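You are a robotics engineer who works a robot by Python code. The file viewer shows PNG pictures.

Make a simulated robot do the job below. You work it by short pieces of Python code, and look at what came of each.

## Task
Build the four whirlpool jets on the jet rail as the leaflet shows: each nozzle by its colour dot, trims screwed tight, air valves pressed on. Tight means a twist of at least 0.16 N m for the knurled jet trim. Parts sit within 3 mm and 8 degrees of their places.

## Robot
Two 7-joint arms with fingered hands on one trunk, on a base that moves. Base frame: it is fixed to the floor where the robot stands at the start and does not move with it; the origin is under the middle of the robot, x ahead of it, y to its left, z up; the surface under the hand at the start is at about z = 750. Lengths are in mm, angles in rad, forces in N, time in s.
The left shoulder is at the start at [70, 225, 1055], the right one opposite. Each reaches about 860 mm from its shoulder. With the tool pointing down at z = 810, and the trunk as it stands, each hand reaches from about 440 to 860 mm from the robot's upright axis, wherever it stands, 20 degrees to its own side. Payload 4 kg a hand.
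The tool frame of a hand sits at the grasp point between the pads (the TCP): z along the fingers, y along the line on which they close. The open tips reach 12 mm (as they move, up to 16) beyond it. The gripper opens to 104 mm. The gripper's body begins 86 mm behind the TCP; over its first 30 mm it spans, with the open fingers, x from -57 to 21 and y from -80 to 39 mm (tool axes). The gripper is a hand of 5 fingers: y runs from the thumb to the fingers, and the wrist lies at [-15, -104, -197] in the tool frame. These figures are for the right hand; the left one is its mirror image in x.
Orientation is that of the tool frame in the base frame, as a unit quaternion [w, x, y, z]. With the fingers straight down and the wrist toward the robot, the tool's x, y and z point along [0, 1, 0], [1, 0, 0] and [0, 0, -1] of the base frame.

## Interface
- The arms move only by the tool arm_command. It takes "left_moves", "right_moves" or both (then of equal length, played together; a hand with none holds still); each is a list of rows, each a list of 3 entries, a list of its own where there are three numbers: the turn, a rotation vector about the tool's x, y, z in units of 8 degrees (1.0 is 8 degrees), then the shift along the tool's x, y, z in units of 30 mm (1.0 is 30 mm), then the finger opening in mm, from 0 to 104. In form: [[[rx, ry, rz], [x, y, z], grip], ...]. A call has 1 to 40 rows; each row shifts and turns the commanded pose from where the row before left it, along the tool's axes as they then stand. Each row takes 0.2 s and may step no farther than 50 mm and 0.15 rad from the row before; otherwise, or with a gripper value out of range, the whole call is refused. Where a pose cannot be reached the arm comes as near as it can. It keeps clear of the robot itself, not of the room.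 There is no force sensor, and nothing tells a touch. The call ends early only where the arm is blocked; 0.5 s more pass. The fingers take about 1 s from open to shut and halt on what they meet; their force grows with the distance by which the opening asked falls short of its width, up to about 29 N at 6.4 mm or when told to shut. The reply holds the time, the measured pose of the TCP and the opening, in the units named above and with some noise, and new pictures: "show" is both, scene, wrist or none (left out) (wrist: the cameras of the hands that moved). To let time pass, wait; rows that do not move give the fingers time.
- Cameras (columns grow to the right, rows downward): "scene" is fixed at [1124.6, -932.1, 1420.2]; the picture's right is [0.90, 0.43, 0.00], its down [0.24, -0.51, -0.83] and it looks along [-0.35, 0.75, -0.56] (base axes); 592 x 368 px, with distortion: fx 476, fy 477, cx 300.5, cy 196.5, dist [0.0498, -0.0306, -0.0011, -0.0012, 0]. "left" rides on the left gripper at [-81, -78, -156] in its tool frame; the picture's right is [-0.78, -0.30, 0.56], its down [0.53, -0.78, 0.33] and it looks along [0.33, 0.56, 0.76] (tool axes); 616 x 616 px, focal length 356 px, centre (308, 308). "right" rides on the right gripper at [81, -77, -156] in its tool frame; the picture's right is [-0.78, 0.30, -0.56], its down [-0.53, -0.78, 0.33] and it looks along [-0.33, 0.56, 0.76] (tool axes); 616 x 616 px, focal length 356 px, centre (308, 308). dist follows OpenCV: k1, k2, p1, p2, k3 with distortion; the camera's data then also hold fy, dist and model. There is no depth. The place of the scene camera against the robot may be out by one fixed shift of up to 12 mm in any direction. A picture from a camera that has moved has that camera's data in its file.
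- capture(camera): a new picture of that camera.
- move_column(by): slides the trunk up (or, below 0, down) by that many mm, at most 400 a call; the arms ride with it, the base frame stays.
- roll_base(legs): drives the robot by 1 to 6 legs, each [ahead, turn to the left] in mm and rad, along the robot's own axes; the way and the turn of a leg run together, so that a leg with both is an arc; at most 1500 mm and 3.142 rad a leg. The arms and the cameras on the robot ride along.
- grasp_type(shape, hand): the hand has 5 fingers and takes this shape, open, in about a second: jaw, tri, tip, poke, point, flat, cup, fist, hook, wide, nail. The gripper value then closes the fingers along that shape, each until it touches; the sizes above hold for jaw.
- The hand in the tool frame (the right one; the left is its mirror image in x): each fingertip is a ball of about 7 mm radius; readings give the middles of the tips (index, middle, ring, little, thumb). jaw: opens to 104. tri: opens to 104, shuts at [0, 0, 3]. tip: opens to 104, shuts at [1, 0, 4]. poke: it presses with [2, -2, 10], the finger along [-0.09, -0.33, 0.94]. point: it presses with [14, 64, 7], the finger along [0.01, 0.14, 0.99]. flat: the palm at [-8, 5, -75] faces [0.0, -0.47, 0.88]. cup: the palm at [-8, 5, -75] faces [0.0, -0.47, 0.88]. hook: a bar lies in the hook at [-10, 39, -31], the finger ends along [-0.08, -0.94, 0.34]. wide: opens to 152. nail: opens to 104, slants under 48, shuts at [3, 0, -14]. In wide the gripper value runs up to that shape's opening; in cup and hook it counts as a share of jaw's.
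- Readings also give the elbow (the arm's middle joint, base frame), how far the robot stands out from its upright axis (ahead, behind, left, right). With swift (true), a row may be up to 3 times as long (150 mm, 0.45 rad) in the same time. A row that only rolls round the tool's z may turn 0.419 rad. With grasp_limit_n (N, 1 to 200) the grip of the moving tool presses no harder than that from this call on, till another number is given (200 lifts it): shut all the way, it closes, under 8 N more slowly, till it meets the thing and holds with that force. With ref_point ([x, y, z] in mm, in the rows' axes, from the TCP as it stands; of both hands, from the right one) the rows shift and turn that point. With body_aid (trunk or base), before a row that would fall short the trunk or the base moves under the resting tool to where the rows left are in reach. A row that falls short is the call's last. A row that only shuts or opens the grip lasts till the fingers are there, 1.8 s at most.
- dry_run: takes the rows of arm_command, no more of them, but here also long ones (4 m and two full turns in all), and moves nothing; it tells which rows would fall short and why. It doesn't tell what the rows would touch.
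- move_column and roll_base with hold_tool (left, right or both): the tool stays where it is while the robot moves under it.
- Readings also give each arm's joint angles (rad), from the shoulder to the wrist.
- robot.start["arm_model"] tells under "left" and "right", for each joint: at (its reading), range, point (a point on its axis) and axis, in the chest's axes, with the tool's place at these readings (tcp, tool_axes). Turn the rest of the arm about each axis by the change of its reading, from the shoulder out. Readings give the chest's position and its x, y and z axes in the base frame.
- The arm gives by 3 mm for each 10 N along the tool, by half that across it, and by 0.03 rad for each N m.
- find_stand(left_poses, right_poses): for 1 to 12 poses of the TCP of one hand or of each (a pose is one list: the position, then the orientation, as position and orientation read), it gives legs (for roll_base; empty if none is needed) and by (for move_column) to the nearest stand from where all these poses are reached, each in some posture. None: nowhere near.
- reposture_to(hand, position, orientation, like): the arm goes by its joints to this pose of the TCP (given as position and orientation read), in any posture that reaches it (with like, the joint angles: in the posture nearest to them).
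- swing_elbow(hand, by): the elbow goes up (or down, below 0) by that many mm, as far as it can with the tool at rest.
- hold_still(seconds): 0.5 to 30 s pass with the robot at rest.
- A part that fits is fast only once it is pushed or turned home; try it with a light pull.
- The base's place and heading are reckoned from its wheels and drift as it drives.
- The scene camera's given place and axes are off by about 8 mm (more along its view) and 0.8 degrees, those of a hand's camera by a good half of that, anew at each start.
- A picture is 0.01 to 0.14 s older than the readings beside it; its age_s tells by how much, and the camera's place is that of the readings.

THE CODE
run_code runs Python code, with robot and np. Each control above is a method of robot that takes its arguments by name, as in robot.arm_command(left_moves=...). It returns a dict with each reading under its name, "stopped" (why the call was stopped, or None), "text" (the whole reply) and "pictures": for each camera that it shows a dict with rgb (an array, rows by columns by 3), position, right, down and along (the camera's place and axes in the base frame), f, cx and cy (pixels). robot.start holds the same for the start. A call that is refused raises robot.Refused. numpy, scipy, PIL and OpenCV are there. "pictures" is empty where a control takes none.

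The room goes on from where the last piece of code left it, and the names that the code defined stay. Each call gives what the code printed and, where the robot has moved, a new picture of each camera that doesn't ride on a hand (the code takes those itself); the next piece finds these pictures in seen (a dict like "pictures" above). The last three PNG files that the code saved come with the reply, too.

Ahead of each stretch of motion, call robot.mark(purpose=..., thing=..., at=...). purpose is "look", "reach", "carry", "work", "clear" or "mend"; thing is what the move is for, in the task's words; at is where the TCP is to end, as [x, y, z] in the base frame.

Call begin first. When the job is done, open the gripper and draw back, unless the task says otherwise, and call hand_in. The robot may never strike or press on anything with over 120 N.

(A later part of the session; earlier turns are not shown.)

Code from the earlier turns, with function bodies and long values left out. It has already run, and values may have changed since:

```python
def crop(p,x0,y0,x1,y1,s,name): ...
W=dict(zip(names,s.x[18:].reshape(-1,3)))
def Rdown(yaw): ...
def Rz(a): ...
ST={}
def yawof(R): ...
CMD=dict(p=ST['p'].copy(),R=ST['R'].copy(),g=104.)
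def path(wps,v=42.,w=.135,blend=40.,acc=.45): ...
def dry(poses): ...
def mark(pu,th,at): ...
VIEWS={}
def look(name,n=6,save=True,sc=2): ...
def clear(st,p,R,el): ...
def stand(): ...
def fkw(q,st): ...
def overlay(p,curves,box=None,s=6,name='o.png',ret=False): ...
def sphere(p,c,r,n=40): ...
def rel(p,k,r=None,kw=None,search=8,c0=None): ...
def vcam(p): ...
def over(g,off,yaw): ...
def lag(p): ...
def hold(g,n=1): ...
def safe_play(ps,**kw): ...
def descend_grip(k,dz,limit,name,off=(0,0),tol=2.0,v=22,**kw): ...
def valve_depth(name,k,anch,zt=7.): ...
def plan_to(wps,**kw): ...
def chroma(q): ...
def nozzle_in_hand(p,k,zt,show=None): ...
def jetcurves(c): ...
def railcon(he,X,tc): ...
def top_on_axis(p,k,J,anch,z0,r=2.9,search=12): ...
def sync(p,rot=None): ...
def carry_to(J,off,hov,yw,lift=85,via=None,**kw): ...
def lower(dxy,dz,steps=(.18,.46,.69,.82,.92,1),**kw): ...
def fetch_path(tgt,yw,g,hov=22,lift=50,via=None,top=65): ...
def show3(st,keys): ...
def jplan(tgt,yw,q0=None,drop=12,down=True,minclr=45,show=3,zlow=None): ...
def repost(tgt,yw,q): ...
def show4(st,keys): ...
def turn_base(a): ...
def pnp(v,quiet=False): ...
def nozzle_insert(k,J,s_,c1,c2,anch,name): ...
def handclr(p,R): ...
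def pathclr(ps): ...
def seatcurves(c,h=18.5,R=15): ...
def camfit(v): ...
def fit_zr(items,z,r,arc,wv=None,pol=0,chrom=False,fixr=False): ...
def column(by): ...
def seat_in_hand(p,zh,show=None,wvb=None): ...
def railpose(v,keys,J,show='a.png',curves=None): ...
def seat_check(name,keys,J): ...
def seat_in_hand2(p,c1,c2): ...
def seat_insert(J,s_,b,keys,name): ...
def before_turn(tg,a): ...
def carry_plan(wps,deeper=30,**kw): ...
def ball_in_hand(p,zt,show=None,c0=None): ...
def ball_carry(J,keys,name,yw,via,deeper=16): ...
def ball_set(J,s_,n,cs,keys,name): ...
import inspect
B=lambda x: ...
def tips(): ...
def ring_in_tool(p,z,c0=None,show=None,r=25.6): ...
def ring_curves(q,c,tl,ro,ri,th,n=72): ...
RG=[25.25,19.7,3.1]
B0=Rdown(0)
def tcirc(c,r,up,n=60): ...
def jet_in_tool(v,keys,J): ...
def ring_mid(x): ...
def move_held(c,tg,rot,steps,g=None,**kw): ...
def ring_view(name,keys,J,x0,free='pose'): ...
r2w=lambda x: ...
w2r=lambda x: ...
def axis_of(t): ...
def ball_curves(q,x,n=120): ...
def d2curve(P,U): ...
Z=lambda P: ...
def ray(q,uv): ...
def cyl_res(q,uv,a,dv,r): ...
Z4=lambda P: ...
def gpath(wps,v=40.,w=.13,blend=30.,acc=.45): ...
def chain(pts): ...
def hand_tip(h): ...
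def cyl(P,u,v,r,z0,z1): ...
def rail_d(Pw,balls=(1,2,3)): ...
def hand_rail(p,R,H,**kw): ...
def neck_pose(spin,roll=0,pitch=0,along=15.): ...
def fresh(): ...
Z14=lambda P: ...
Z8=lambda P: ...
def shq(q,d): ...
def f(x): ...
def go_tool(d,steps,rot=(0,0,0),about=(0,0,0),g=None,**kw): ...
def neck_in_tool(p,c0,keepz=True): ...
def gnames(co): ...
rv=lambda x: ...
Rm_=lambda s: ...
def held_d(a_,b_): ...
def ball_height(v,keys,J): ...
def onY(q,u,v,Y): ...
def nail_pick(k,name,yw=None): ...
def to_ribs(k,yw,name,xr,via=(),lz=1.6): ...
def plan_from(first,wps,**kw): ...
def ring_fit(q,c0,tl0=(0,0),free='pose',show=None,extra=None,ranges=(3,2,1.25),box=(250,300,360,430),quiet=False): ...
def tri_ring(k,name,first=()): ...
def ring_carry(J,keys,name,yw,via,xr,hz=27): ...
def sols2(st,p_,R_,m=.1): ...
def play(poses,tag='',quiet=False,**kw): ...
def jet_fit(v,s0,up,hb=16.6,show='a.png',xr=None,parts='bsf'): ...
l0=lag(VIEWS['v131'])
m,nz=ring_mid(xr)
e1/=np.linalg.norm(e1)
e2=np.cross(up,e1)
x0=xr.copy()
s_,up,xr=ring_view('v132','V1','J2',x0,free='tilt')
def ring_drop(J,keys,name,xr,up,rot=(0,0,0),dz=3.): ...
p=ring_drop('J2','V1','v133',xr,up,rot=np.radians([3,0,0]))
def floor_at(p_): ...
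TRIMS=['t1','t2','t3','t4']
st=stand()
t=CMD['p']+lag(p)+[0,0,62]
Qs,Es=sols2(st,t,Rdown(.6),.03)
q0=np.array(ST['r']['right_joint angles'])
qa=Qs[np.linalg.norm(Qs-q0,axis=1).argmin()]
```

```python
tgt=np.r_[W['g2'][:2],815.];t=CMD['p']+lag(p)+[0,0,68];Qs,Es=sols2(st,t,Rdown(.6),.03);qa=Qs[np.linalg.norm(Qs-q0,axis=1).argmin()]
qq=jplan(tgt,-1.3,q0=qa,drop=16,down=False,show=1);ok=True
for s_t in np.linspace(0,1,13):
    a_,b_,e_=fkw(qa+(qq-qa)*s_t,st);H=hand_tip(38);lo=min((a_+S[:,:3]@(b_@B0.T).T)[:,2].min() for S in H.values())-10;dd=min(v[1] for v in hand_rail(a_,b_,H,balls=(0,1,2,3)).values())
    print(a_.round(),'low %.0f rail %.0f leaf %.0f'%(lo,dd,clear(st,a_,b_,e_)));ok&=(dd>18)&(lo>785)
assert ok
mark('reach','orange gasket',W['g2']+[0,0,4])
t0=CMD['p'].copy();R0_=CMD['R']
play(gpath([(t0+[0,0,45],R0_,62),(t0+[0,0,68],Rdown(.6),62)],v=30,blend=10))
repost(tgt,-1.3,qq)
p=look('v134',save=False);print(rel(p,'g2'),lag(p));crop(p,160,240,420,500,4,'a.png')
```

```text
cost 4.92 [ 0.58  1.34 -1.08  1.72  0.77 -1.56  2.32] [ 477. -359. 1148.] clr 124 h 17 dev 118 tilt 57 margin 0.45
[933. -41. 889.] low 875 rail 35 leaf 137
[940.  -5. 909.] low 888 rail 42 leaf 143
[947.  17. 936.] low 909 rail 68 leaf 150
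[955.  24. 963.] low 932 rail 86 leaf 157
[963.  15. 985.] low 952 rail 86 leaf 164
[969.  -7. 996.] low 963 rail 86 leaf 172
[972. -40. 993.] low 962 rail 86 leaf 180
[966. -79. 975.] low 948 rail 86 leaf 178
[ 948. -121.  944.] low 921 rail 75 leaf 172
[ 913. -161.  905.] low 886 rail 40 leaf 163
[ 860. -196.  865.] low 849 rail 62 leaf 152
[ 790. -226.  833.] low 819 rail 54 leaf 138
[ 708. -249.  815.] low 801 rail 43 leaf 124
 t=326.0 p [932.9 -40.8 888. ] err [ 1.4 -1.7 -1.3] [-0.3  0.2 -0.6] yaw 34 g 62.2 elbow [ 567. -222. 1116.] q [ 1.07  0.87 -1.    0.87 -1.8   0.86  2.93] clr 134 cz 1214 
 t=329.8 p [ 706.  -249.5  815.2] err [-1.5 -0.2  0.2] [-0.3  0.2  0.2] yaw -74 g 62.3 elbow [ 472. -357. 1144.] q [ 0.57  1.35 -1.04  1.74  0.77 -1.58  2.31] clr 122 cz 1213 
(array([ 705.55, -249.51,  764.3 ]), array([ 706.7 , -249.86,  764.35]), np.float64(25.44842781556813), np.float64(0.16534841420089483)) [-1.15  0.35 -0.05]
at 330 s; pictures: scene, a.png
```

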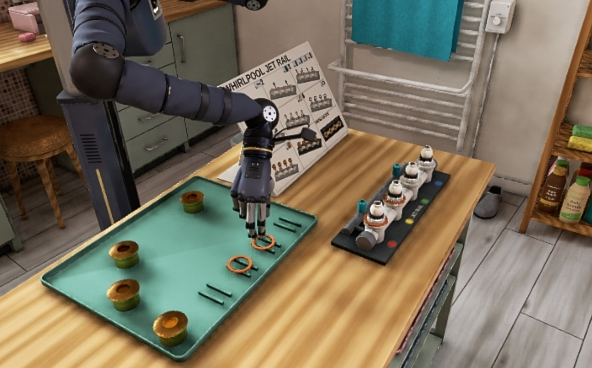

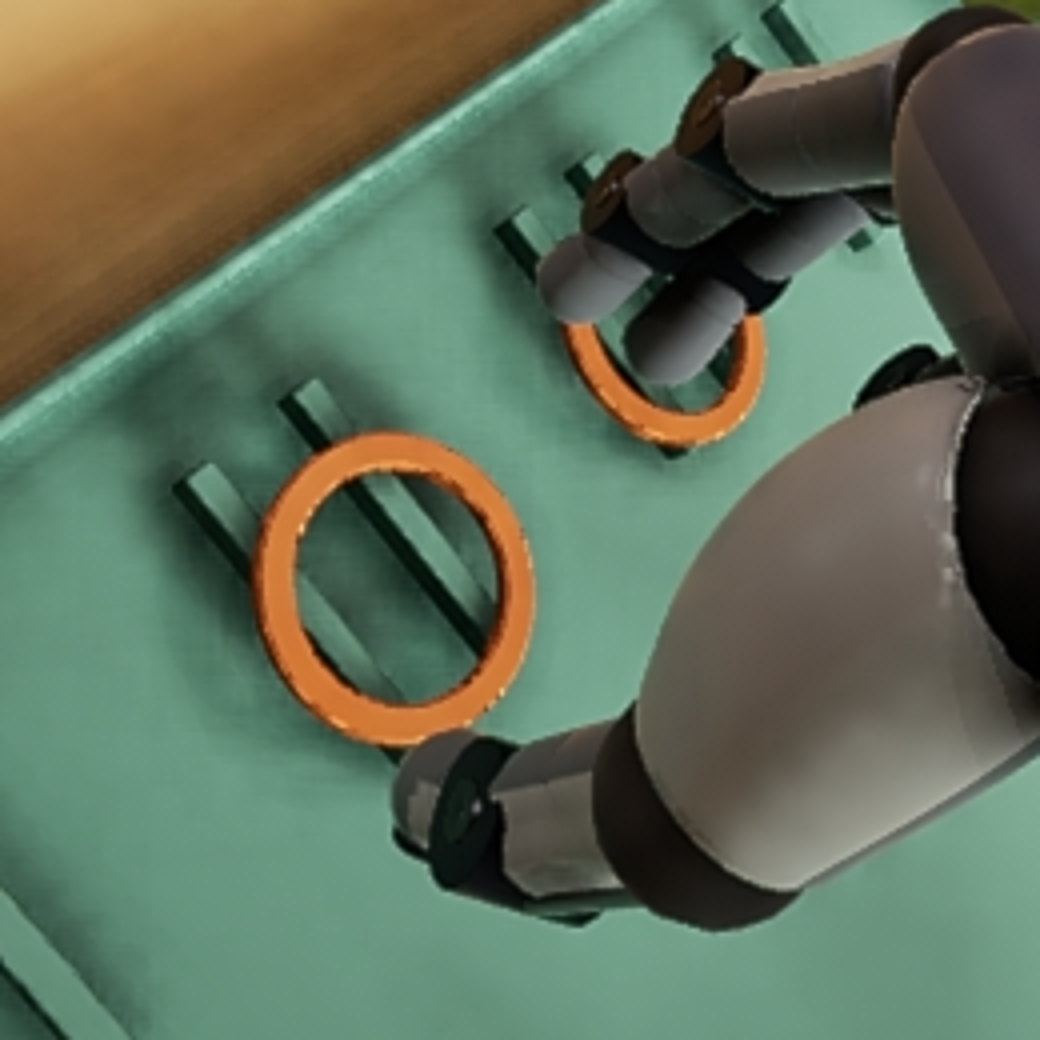

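```python
xr=tri_ring('g2','v135')
aT=.46;t=CMD['p'].copy();y0=yawof(CMD['R']);yw=.1
tg=over(W['J3'],ring_mid(xr)[0],yw);Bt=lambda x:before_turn(x,aT)
w1=[(t+[0,0,45],y0,0),(Bt(tg+[-25,-10,70])*[1,1,0]+[-45,25,880],yw-aT-.15,0),(Bt(tg+[-6,-4,68]),yw-aT,0)]
ps=path(w1,blend=25,v=38,acc=.35);print(len(ps),pathclr(ps),Bt(tg),dry(ps+[(Bt(tg+[0,0,z]),Rdown(yw-aT),0) for z in(40,15,-6)])[:300])
```

```text
ring c [  0.32  -0.99 -50.65] tilt deg [0. 0.] [25.25 19.7   3.1 ] n 83 e 0.23
ring c [ 0.75 -0.84 -3.37] tilt deg [0. 0.] [25.25 19.7   3.1 ] n 90 e 0.26
TCP z 767.6669111339706 [ 37.    9.1  -4.1  37.5  -7.5  -4.1 -38.1  -0.1  -2.6]
[ 28.1   9.   -3.6  27.4  -8.2  -4.1 -31.2   0.1  -3.3] 43.8
ring c [ 1.04 -0.89 -3.37] tilt deg [ 1.5 -1.1] [25.25 19.7   3.1 ] n 72 e 0.20
11 111.44316214624311 [ 859.66 -322.07  825.72] every row is in reach
right fingertips at the last pose, as now bent (base frame): [[889.0, -323.0, 816.0], [883.0, -340.0, 816.0], [843.0, -343.0, 882.0], [840.0, -353.0, 888.0], [831.0, -311.0, 817.0]]
at 333 s; pictures: scene, a.png
```

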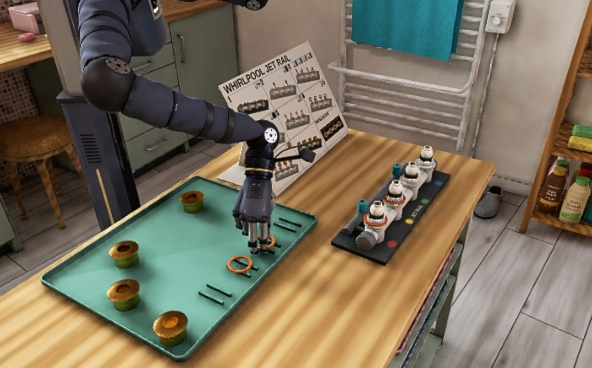

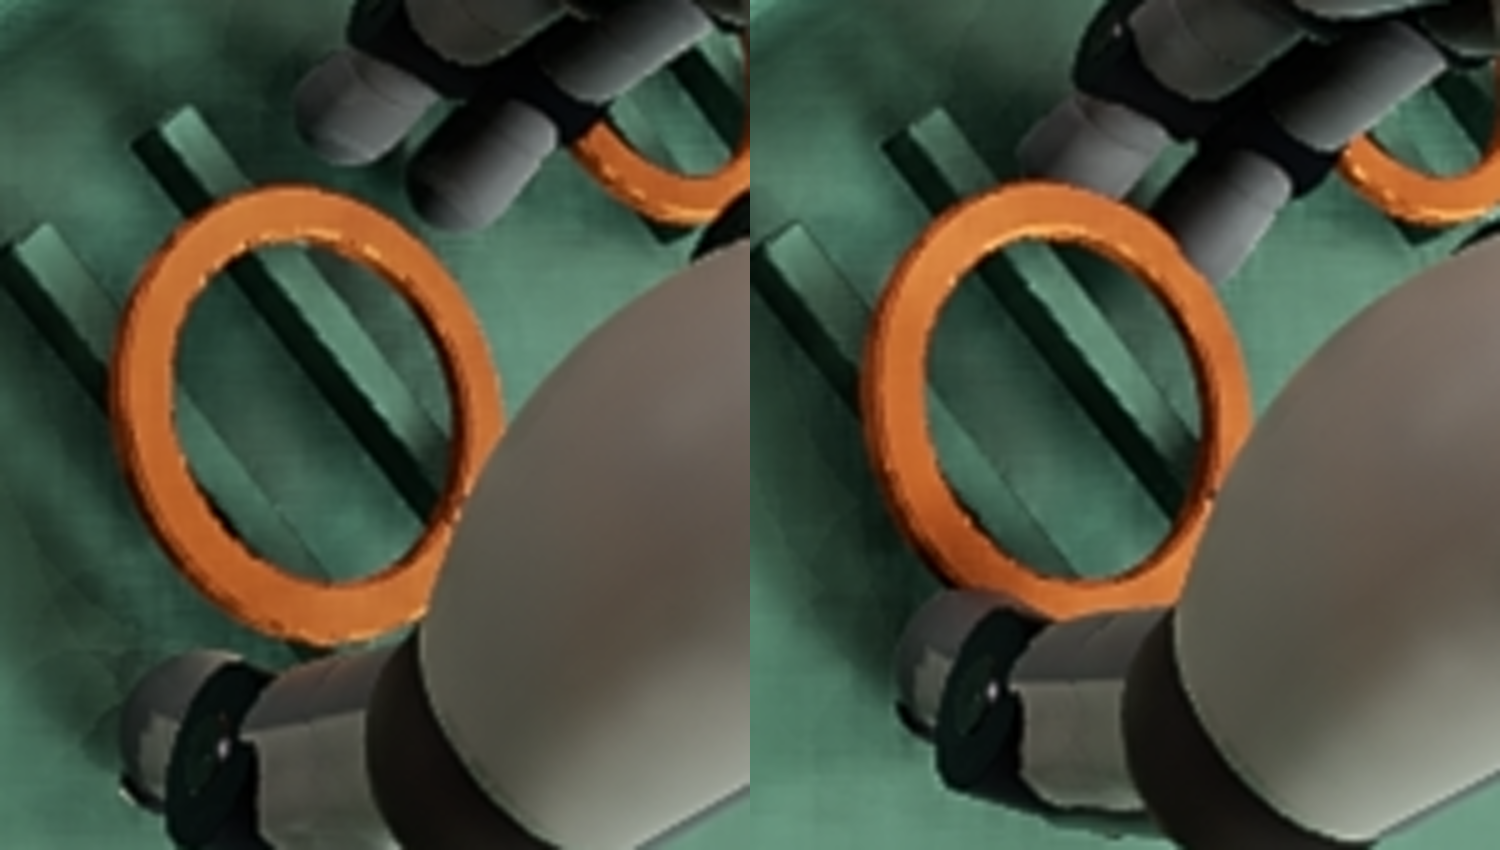

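```python
def turn_ok(a):
    st=stand();b=np.r_[ST['r']['robot x, y, heading'][:2],0];o=[]
    for s_t in np.linspace(0,1,6):
        T=lambda x:Rz(a*s_t)@(np.array(x)-b)+b
        o.append(clear((st[0],st[1],st[2]+a*s_t,st[3]),T(ST['p']),Rz(a*s_t)@ST['R'],T(ST['r']['right_elbow'])))
    print('leaflet clearance in the turn',np.round(o));return min(o)>35 and st[3]>1200
mark('carry','orange gasket',W['J3'])
play(ps);assert turn_ok(aT)
turn_base(aT)
ps=carry_plan([(tg+[0,0,48],yw,0),(tg+[0,0,28],yw,0)],deeper=35,v=22,blend=8);play(ps)
s_,up,xr=ring_view('v136','V2','J3',xr,free='tilt');x_=ring_fit(vcam(VIEWS['v136']),xr[:3],xr[3:5])
```

```text
t=335.5 p [ 852.9 -324.3  894.6] err [ 0.4 -1.3  0.9] [ 0.1 -0.1  0. ] yaw -21 g 43.6 elbow [ 462. -378. 1182.] q [ 0.63  1.48 -0.92  1.32  1.02 -0.83  0.97] clr 233 cz 1213 
leaflet clearance in the turn [233. 210. 187. 166. 148. 135.]
base [101.2, 52.2, 0.96]
 t=337.6 p [940.9  43.1 893.7] err [0.6 0.5 0.4] [-0.2 -0.1  0. ] yaw 5 g 42.3 elbow [ 613. -177. 1181.] q [ 0.63  1.47 -0.92  1.33  1.01 -0.83  0.98] clr 136 cz 1213 
 t=338.9 p [947.4  51.8 853.8] err [ 0.1 -1.3  0.1] [-0.2 -0.   0.1] yaw 6 g 42.0 elbow [ 619. -160. 1154.] q [ 0.61  1.38 -0.93  1.22  0.96 -0.78  0.97] clr 118 cz 1213 
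ring c [ 0.95 -0.42 -3.37] tilt deg [ 0.8 -0.3] [25.25 19.7   3.1 ] n 91 e 0.24
v136  V2(-1.1,-0.3 r4.45 e0.09)
pnp shift [1.08 0.36 0.02] res px [ 0. -0.]
J3 in tool [  0.63   0.64 -33.09] up [-0. -0.  1.]
ring mid over rim 28.2 off axis [ 0.34 -0.97] lean [ 0.7 -0.2] lag [-0.47 -1.69  0.16] [ 28.1   7.2  -4.4 -31.6   0.7  -2.8]
ring c [ 1.17 -0.62 -3.83] tilt deg [ 0.6 -0.4] [25.25 19.7   3.1 ] n 91 e 0.22
at 339 s; pictures: scene, b.png
```

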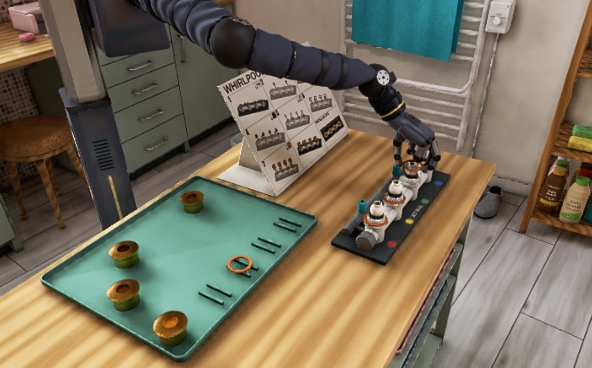

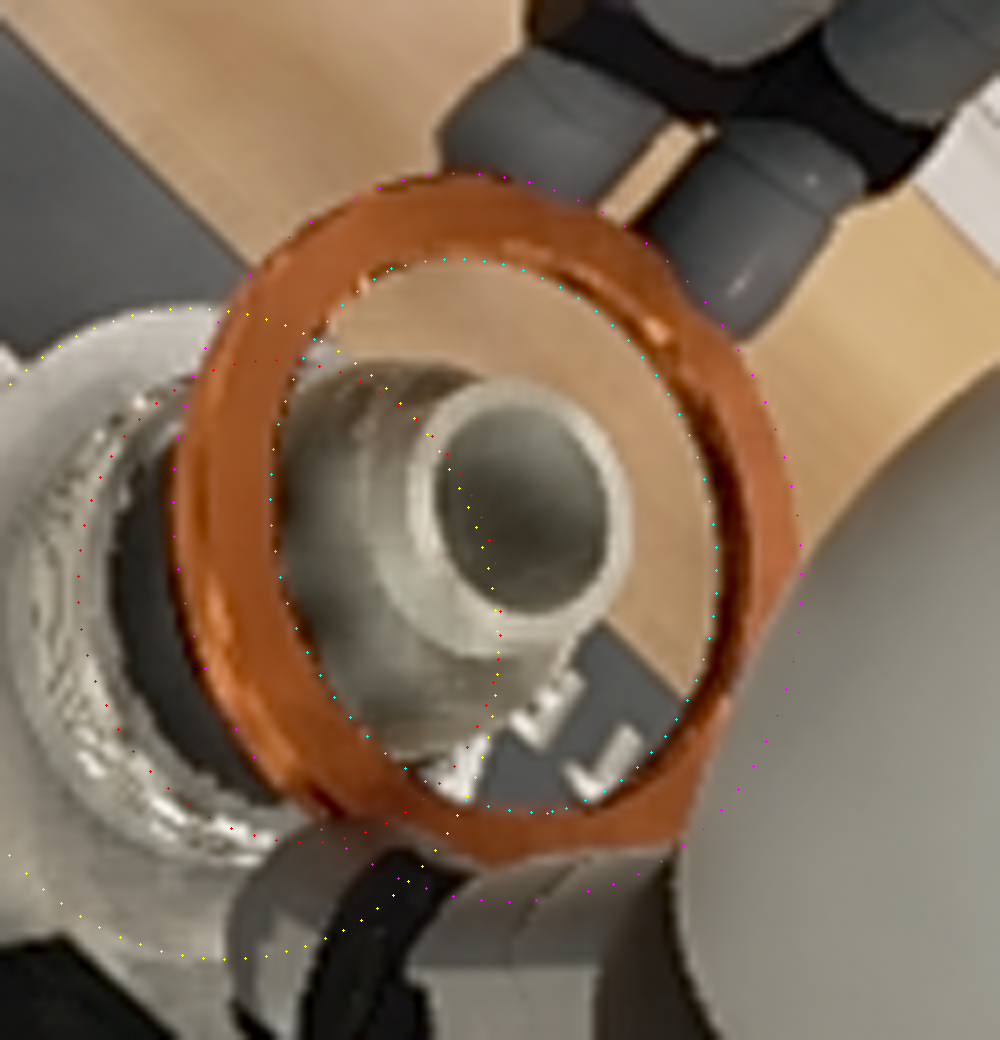

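```python
xr[:3]=.5*(xr[:3]+x_[:3]);m,nz=ring_mid(xr)
move_held(m,s_+4.2*up+[0,.2,0],np.zeros(3),((.12,.6),(.4,1),(.7,1),(.9,1),(1,1)))
s_,up,xr=ring_view('v137','V2','J3',xr,free='tilt');o=jet_fit('v137',s_,up,hb=16.2)
```

```text
t=340.2 p [947.4  53.8 829.4] err [ 0.7 -0.6 -0.6] [-0.2  0.1  0.1] yaw 6 g 41.3 elbow [ 619. -151. 1142.] q [ 0.59  1.34 -0.94  1.18  0.94 -0.74  0.98] clr 109 cz 1213 
ring c [ 1.18 -0.85 -3.6 ] tilt deg [ 1.5 -0.6] [25.25 19.7   3.1 ] n 35 e 0.25
v137  V2(-0.6,-0.2 r4.47 e0.10)
pnp shift [0.62 0.24 0.01] res px [ 0. -0.]
J3 in tool [ 0.93 -1.39 -8.93] up [-0. -0.  1.]
ring mid over rim 3.8 off axis [0.27 0.6 ] lean [ 1.3 -0.5] lag [ 0.05 -0.9  -0.26] [ 28.3   9.8  -4.3 -31.3  -1.7  -3. ]
b [-0.23  0.67] n 53 e 0.11; s [ 1.6  -1.45] n 36 e 0.53; f [-0.31  0.6 ] n 8 e 0.16;
at 340 s; pictures: scene, b.png, a.png
```

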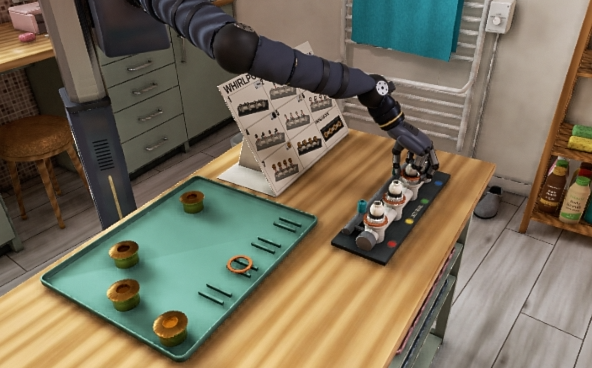

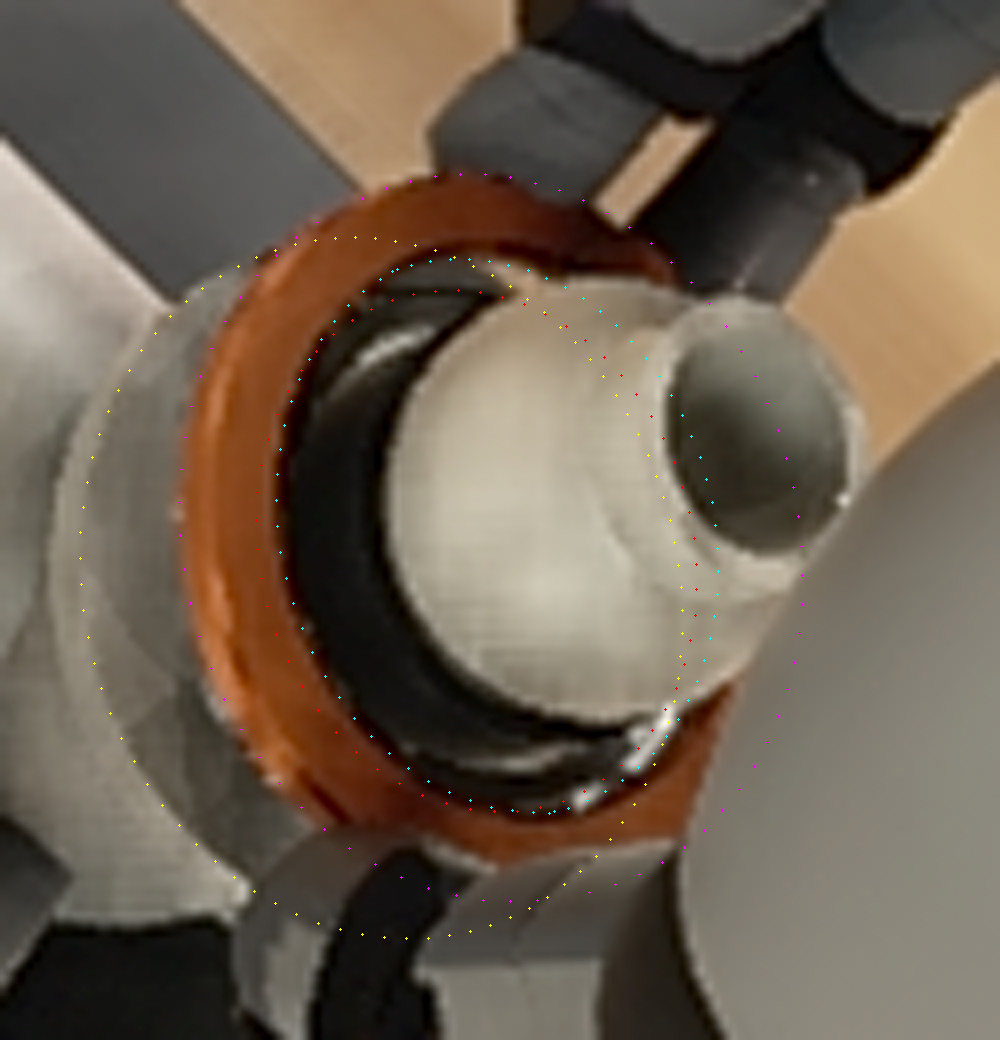

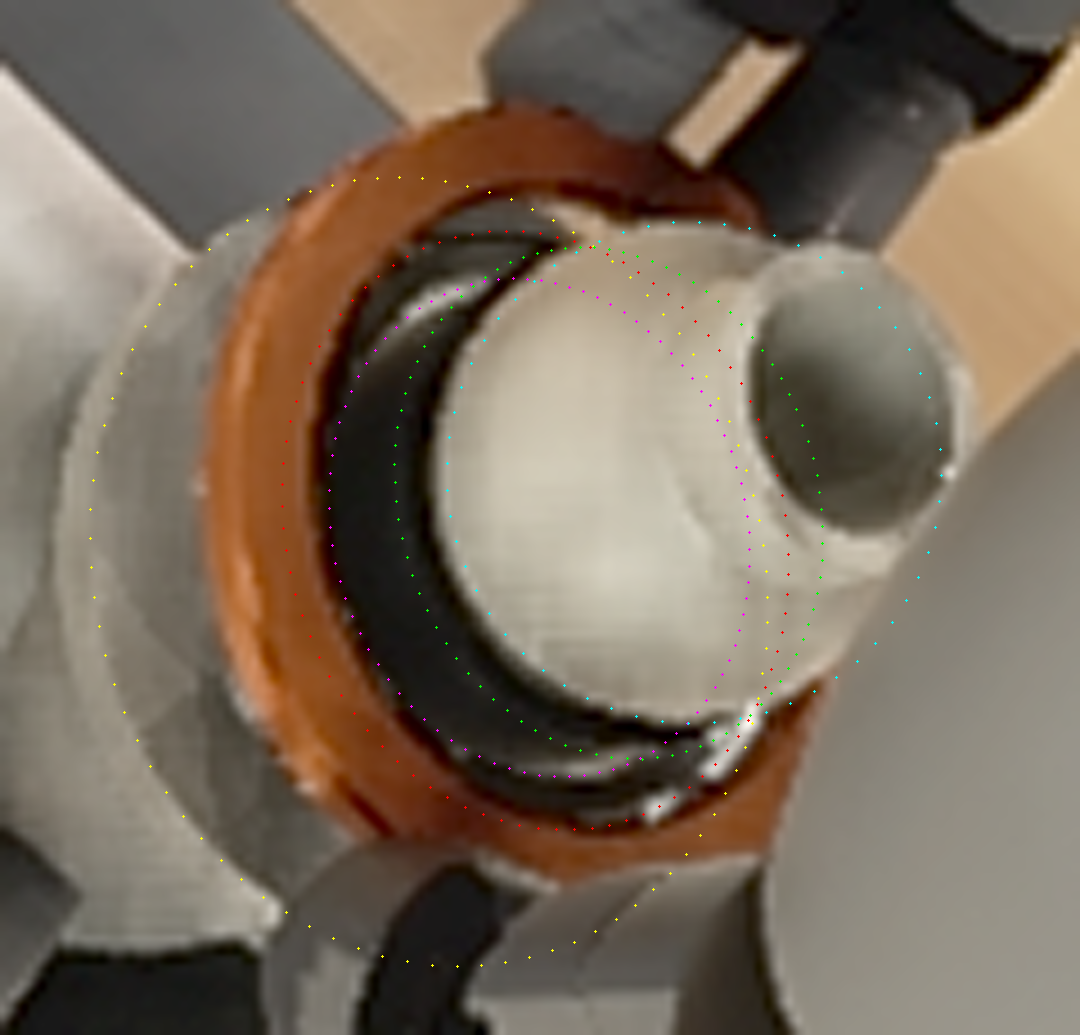

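```python
l0=lag(VIEWS['v137']);m,nz=ring_mid(xr)
move_held(m,m+[-.35,-.2,0]-6.3*up,np.zeros(3),((.2,.9),(.5,1),(.8,1),(1,1)),quiet=True)
s_,up,xr=ring_view('v138','V2','J3',xr,free='tilt');print(lag(VIEWS['v138'])-l0)
```

```text
ring c [ 1.98 -1.51 -3.6 ] tilt deg [-2.  -4.9] [25.25 19.7   3.1 ] n 53 e 0.28
v138  V2(-1.1,0.1 r4.46 e0.08)
pnp shift [ 1.08 -0.07  0.02] res px [ 0. -0.]
J3 in tool [ 0.77 -0.44 -3.3 ] up [-0. -0.  1.]
ring mid over rim -1.8 off axis [ 1.34 -1.12] lean [-2.1 -4.9] lag [ 0.17 -1.31  0.4 ] [ 28.3   9.8  -4.3 -31.3  -1.7  -3. ]
[ 0.13 -0.41  0.66]
at 341 s; pictures: scene, b.png
```

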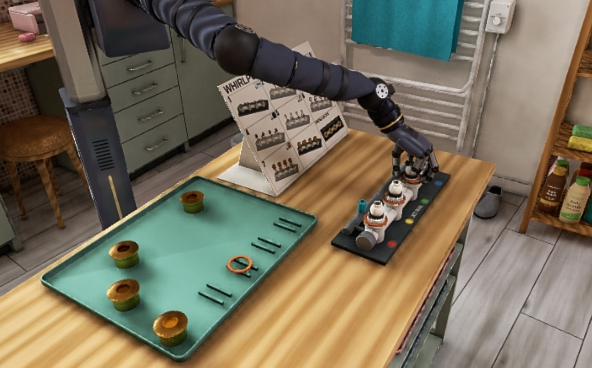

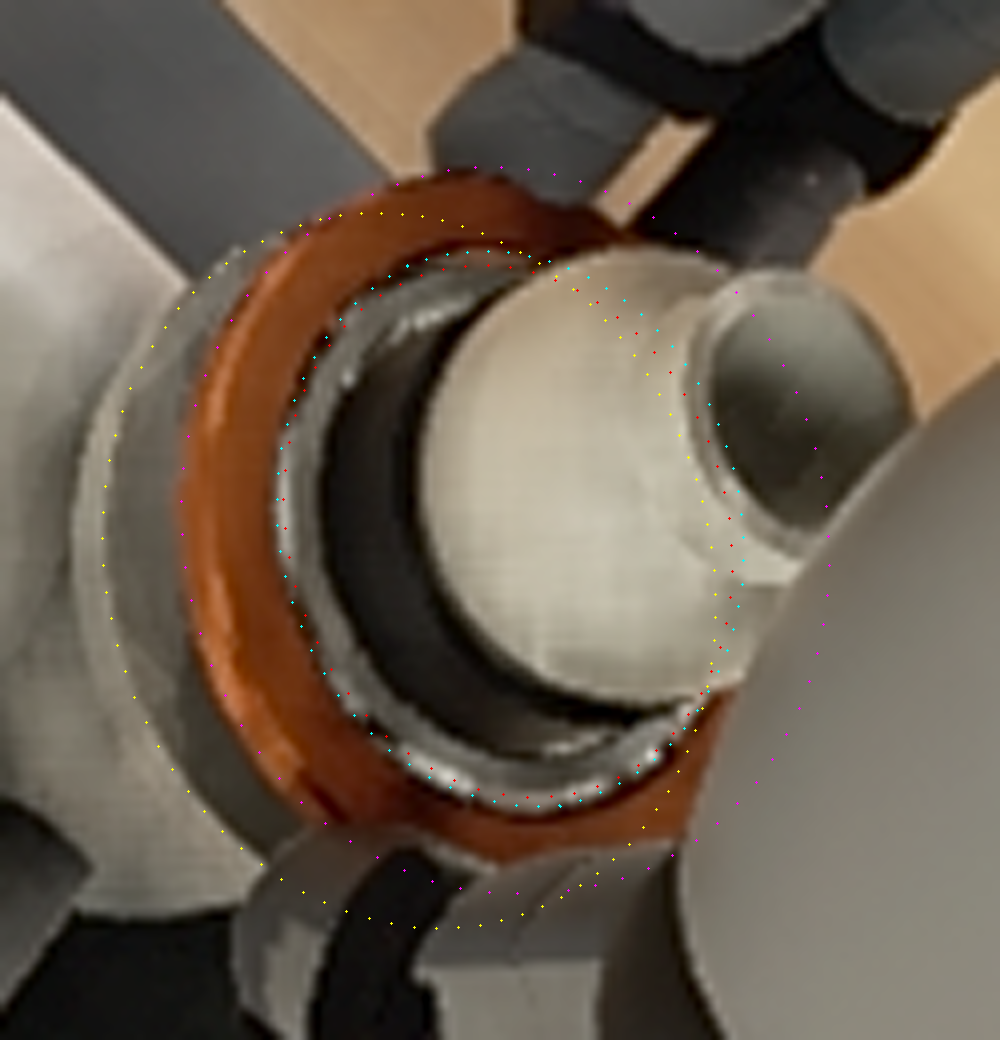

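```python
xr=np.r_[1.2,-.85,-3.6,0,0,RG]
p=ring_drop('J3','V2','v139',xr,up,dz=2.8)
```

```text
v139  V2(-1.0,-0.5 r4.46 e0.08)
pnp shift [1.   0.47 0.02] res px [ 0. -0.]
J3 in tool [ 0.28 -0.94  0.19] up [-0. -0.  1.]
ring c [ 1.09 -0.86 -8.71] tilt deg [ 0.2 -0.1] [25.25 19.7   3.1 ] n 64 e 0.31
off axis if on the flange [0.81 0.05] [ -7.  -24.   55.8]
at 344 s; pictures: scene, b.png
```

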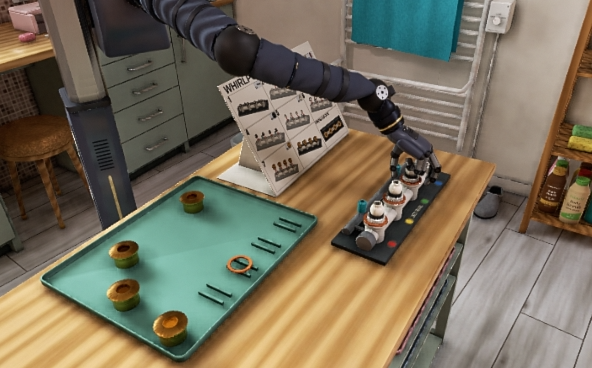

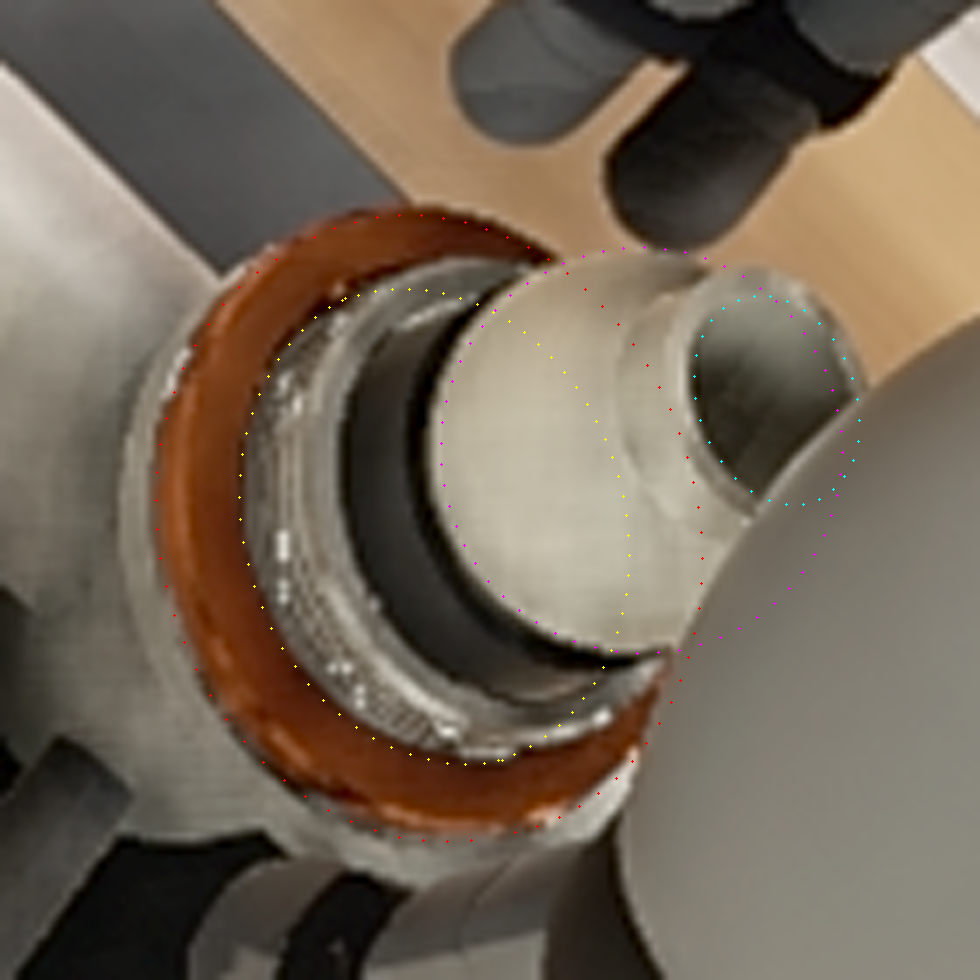

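```python
sync(p)
t=CMD['p'].copy();y0=yawof(CMD['R']);s=W['g3'];y_=-1.25
w1=[(t+[0,0,68],y0,62),([800,-130,885],-.6,62),(s+[6,10,62],y_,60),(s+[0,0,26],y_,60)]
w2=[(s+[0,0,4],y_,60),(s+[0,0,55],y_,60),([830,-90,882],-.5,60),(W['J4']+[-3,-5,62],.1,60),(W['J4']+[0,0,-3],.1,60)]
ps=path(w1,blend=28);full=plan_from(ps,w2,blend=20,v=48,w=.148);print(len(ps),len(full),pathclr(ps),dry(full)[:350])
assert dry(full).startswith('every row') and pathclr(ps)>25
mark('reach','orange gasket',s+[0,0,4])
play(ps);p=look('v140',save=False);print(rel(p,'g3'),lag(p))
xr=tri_ring('g3','v141')
```

```text
15 31 154.64139751990282 every row is in reach
right fingertips at the last pose, as now bent (base frame): [[999.0, 161.0, 814.0], [1001.0, 143.0, 814.0], [958.0, 123.0, 874.0], [958.0, 112.0, 880.0], [924.0, 145.0, 815.0]]
 t=347.1 p [ 699.6 -330.8  792.7] err [2.2 1.  2.4] [-0.2 -0.1  0. ] yaw -72 g 59.4 elbow [ 564. -235. 1287.] q [ 0.45  1.89 -1.84  1.71  0.86 -0.66  2.74] clr 165 cz 1213 
(array([ 695.73, -331.73,  764.3 ]), array([ 694.04, -332.83,  762.48]), np.float64(25.4981000965633), np.float64(0.0761722736231484)) [1.69 1.1  1.82]
ring c [ -0.08  -3.84 -27.81] tilt deg [0. 0.] [25.25 19.7   3.1 ] n 83 e 0.19
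ring c [ 1.53  0.98 -2.76] tilt deg [0. 0.] [25.25 19.7   3.1 ] n 89 e 0.27
TCP z 767.055749420784 [ 35.6   9.3  -3.9  37.   -8.8  -3.6 -37.6   0.2  -2.5]
[ 29.4   8.9  -4.   28.1  -8.5  -2.8 -31.1   0.3  -2.3] 44.7
ring c [ 0.34  0.39 -2.76] tilt deg [-0.6 -0.5] [25.25 19.7   3.1 ] n 71 e 0.25
at 349 s; pictures: scene, a.png
```

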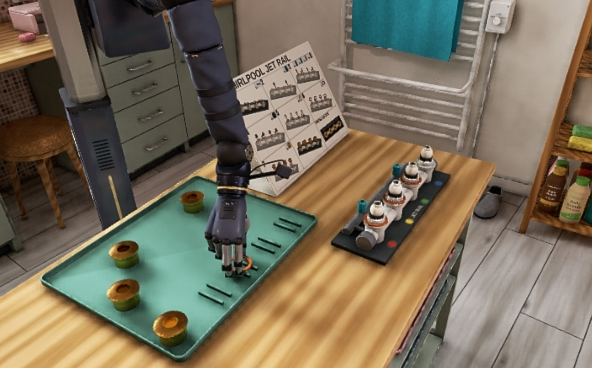

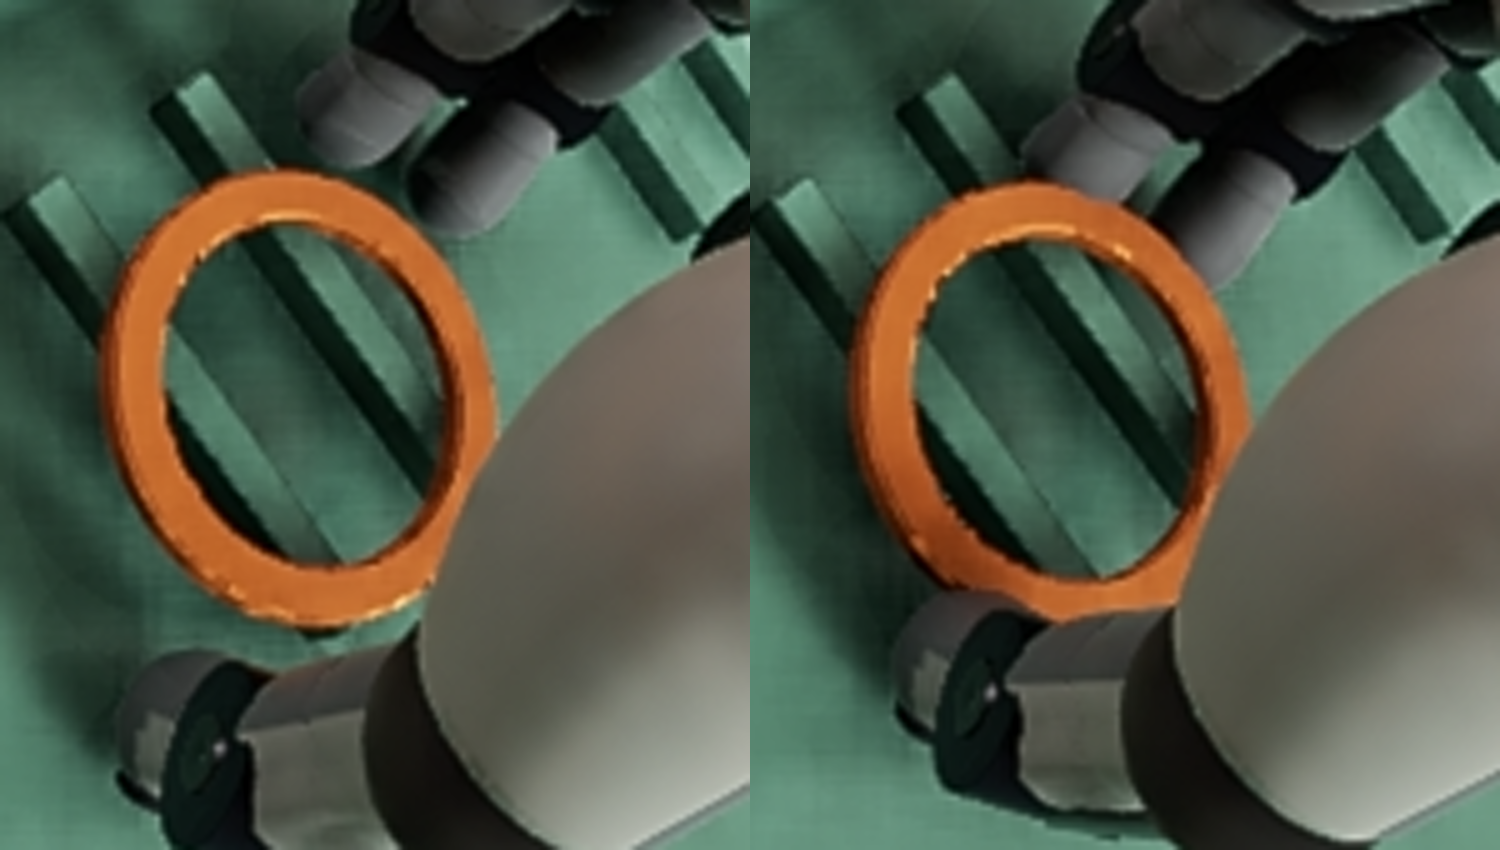

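```python
s_,up,xr=ring_carry('J4','V2','v142',.1,[([830,-70,884],-.5,0)],xr,hz=28);x_=ring_fit(vcam(VIEWS['v142']),xr[:3],xr[3:5])
```

```text
t=353.7 p [961.8 149.4 856.7] err [-0.3  2.3  3.5] [ 0.1  0.1 -0.1] yaw 6 g 43.1 elbow [ 632.  -81. 1114.] q [ 0.83  1.11 -0.92  1.03  0.82 -0.93  0.92] clr 83 cz 1214 
ring c [ 0.07  0.64 -2.76] tilt deg [0.7 1.3] [25.25 19.7   3.1 ] n 103 e 0.24
v142  V2(-0.4,-0.8 r4.43 e0.08)
pnp shift [ 0.39  0.74 -0.04] res px [-0. -0.]
J4 in tool [  0.19  -1.85 -35.38] up [-0.  0.  1.]
ring mid over rim 31.1 off axis [-0.14  2.47] lean [0.8 1.3] lag [-0.43  1.44  3.12] [ 28.    9.2  -4.3 -31.1   0.3  -2.3]
ring c [ 0.41  0.4  -3.4 ] tilt deg [0.3 1.2] [25.25 19.7   3.1 ] n 101 e 0.24
at 354 s; pictures: scene, b.png
```

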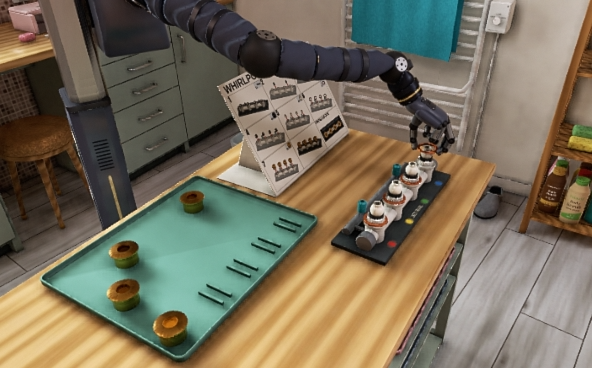

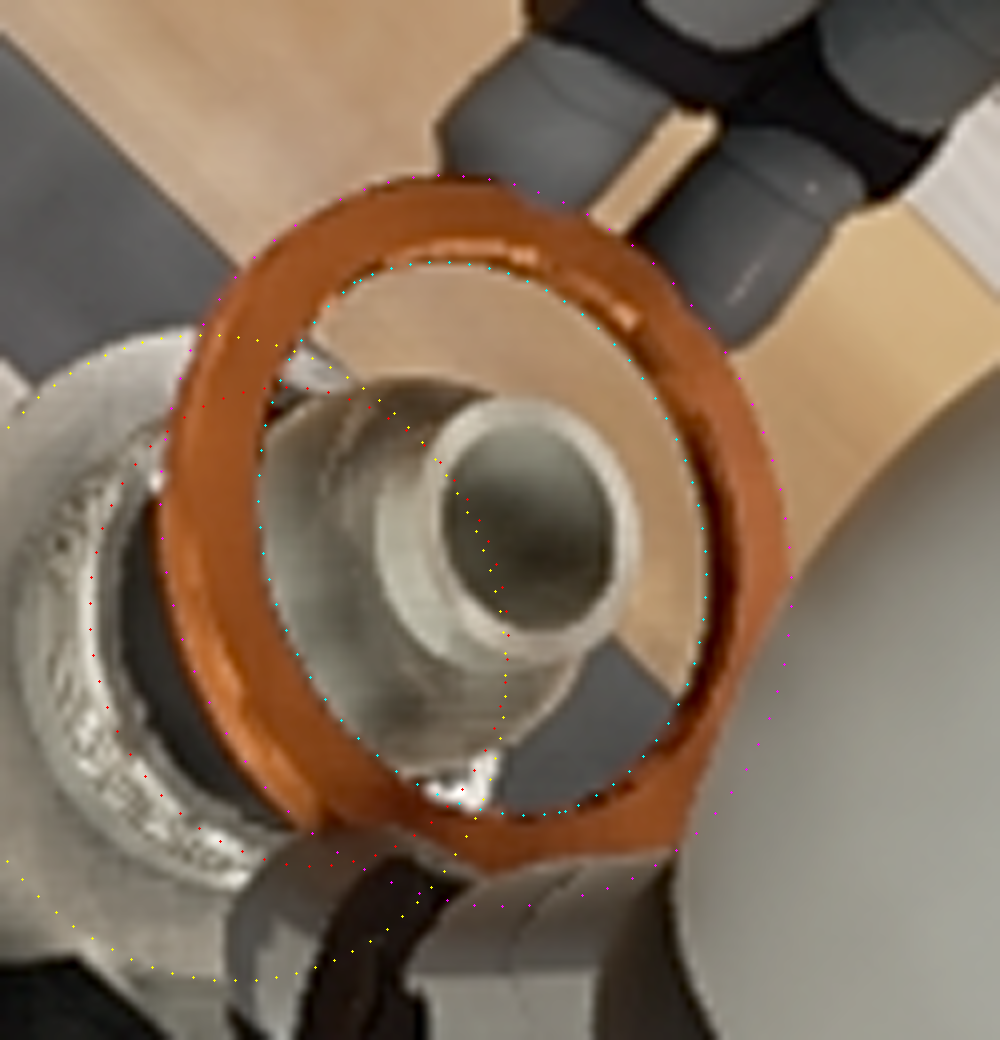

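```python
xr[:3]=.5*(xr[:3]+x_[:3]);m,nz=ring_mid(xr)
move_held(m,s_+4.6*up+[.2,.2,0],np.zeros(3),((.1,.6),(.35,1),(.68,1),(.9,1),(1,1)))
s_,up,xr=ring_view('v143','V2','J4',xr,free='xy');o=jet_fit('v143',s_,up,hb=16.6)
```

```text
t=355.2 p [961.9 147.  827.2] err [-0.6  2.1  0.2] [ 0.1  0.1 -0.1] yaw 6 g 43.1 elbow [ 633.  -74. 1102.] q [ 0.8   1.07 -0.93  0.97  0.8  -0.87  0.92] clr 75 cz 1214 
ring c [ 0.2   0.64 -3.08] tilt deg [0.7 1.3] [25.25 19.7   3.1 ] n 38 e 0.27
v143  V2(-0.3,-0.1 r4.41 e0.10)
pnp shift [ 0.34  0.13 -0.01] res px [-0. -0.]
J4 in tool [-0.23  1.04 -6.32] up [-0.  0.  1.]
ring mid over rim 1.7 off axis [ 0.4  -0.38] lean [0.8 1.4] lag [-0.09  1.42  0.17] [ 28.    9.2  -4.3 -31.1   0.3  -2.3]
b [0.02 0.86] n 43 e 0.10; s [0.6  0.59] n 28 e 0.17; f [-1.37  1.08] n 11 e 0.21;
at 355 s; pictures: scene, b.png, a.png
```

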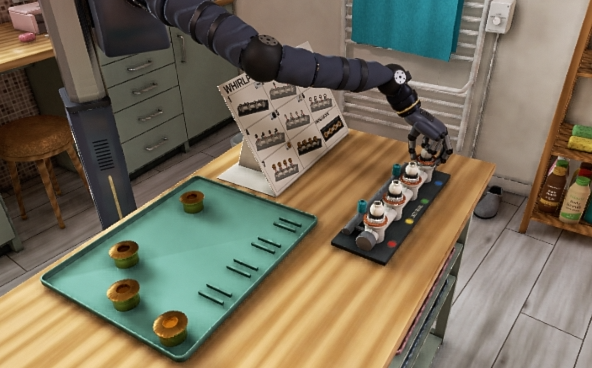

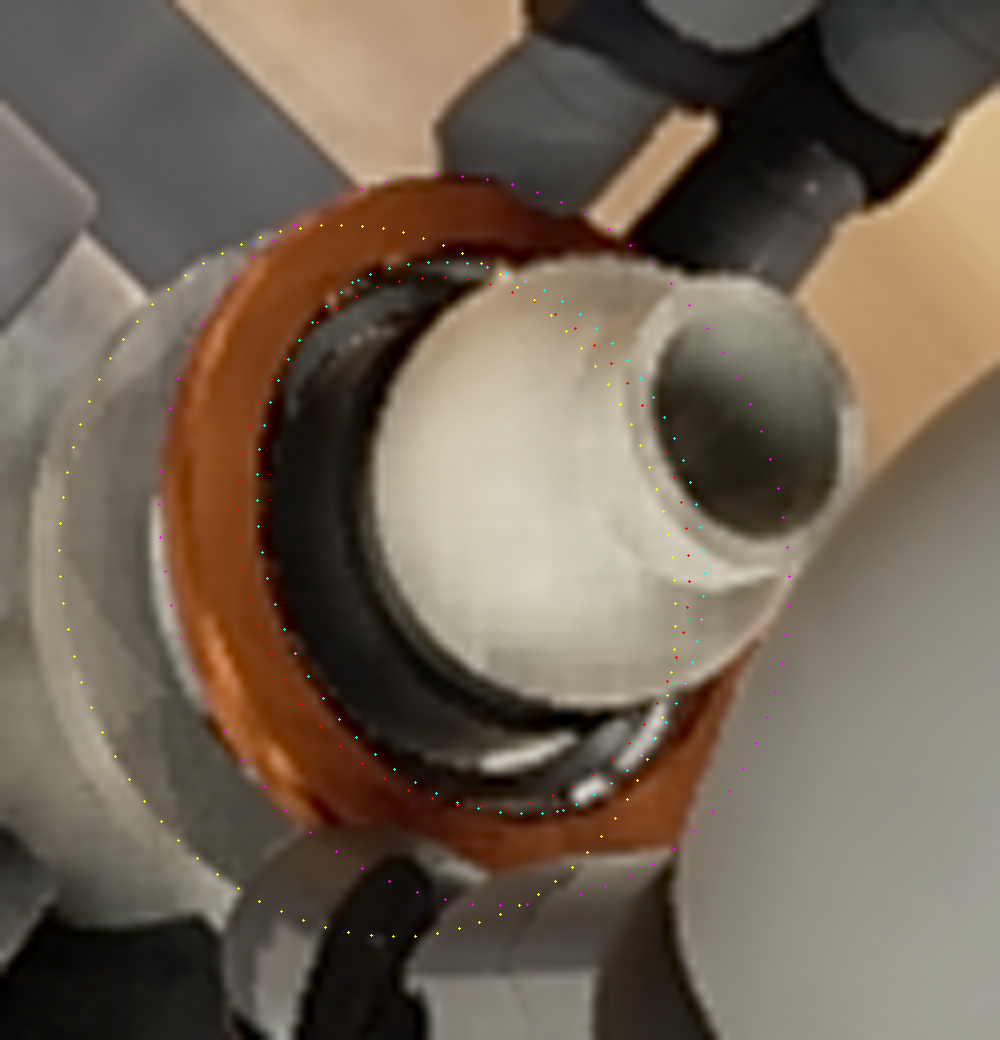

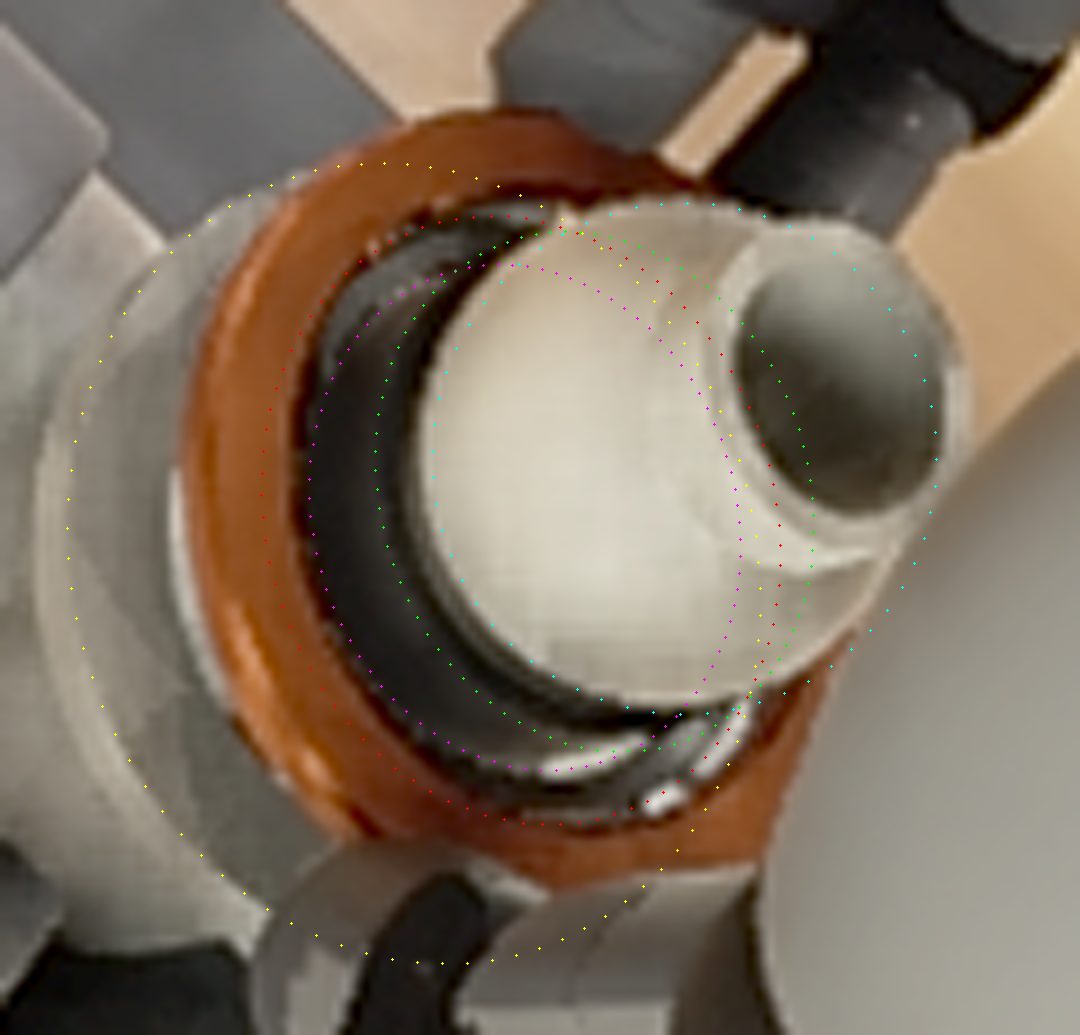

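```python
l0=lag(VIEWS['v143']);m,nz=ring_mid(xr)
move_held(m,m+[-.1,.5,0]-4.6*up,np.zeros(3),((.1,1),(.55,1),(1,1)),quiet=True)
s_,up,x_=ring_view('v144','V2','J4',xr,free='xy');print(lag(VIEWS['v144'])-l0)
```

```text
ring c [ 0.17  0.1  -3.08] tilt deg [0.7 1.3] [25.25 19.7   3.1 ] n 58 e 0.35
v144  V2(-0.7,-1.1 r4.43 e0.11)
pnp shift [ 0.67  1.02 -0.06] res px [-0. -0.]
J4 in tool [-0.17  0.12 -2.24] up [-0.  0.  1.]
ring mid over rim -2.4 off axis [0.31 0.  ] lean [0.8 1.4] lag [-0.44  0.94  0.76] [ 28.    9.2  -4.3 -31.1   0.3  -2.3]
[-0.35 -0.48  0.58]
at 356 s; pictures: scene, b.png
```

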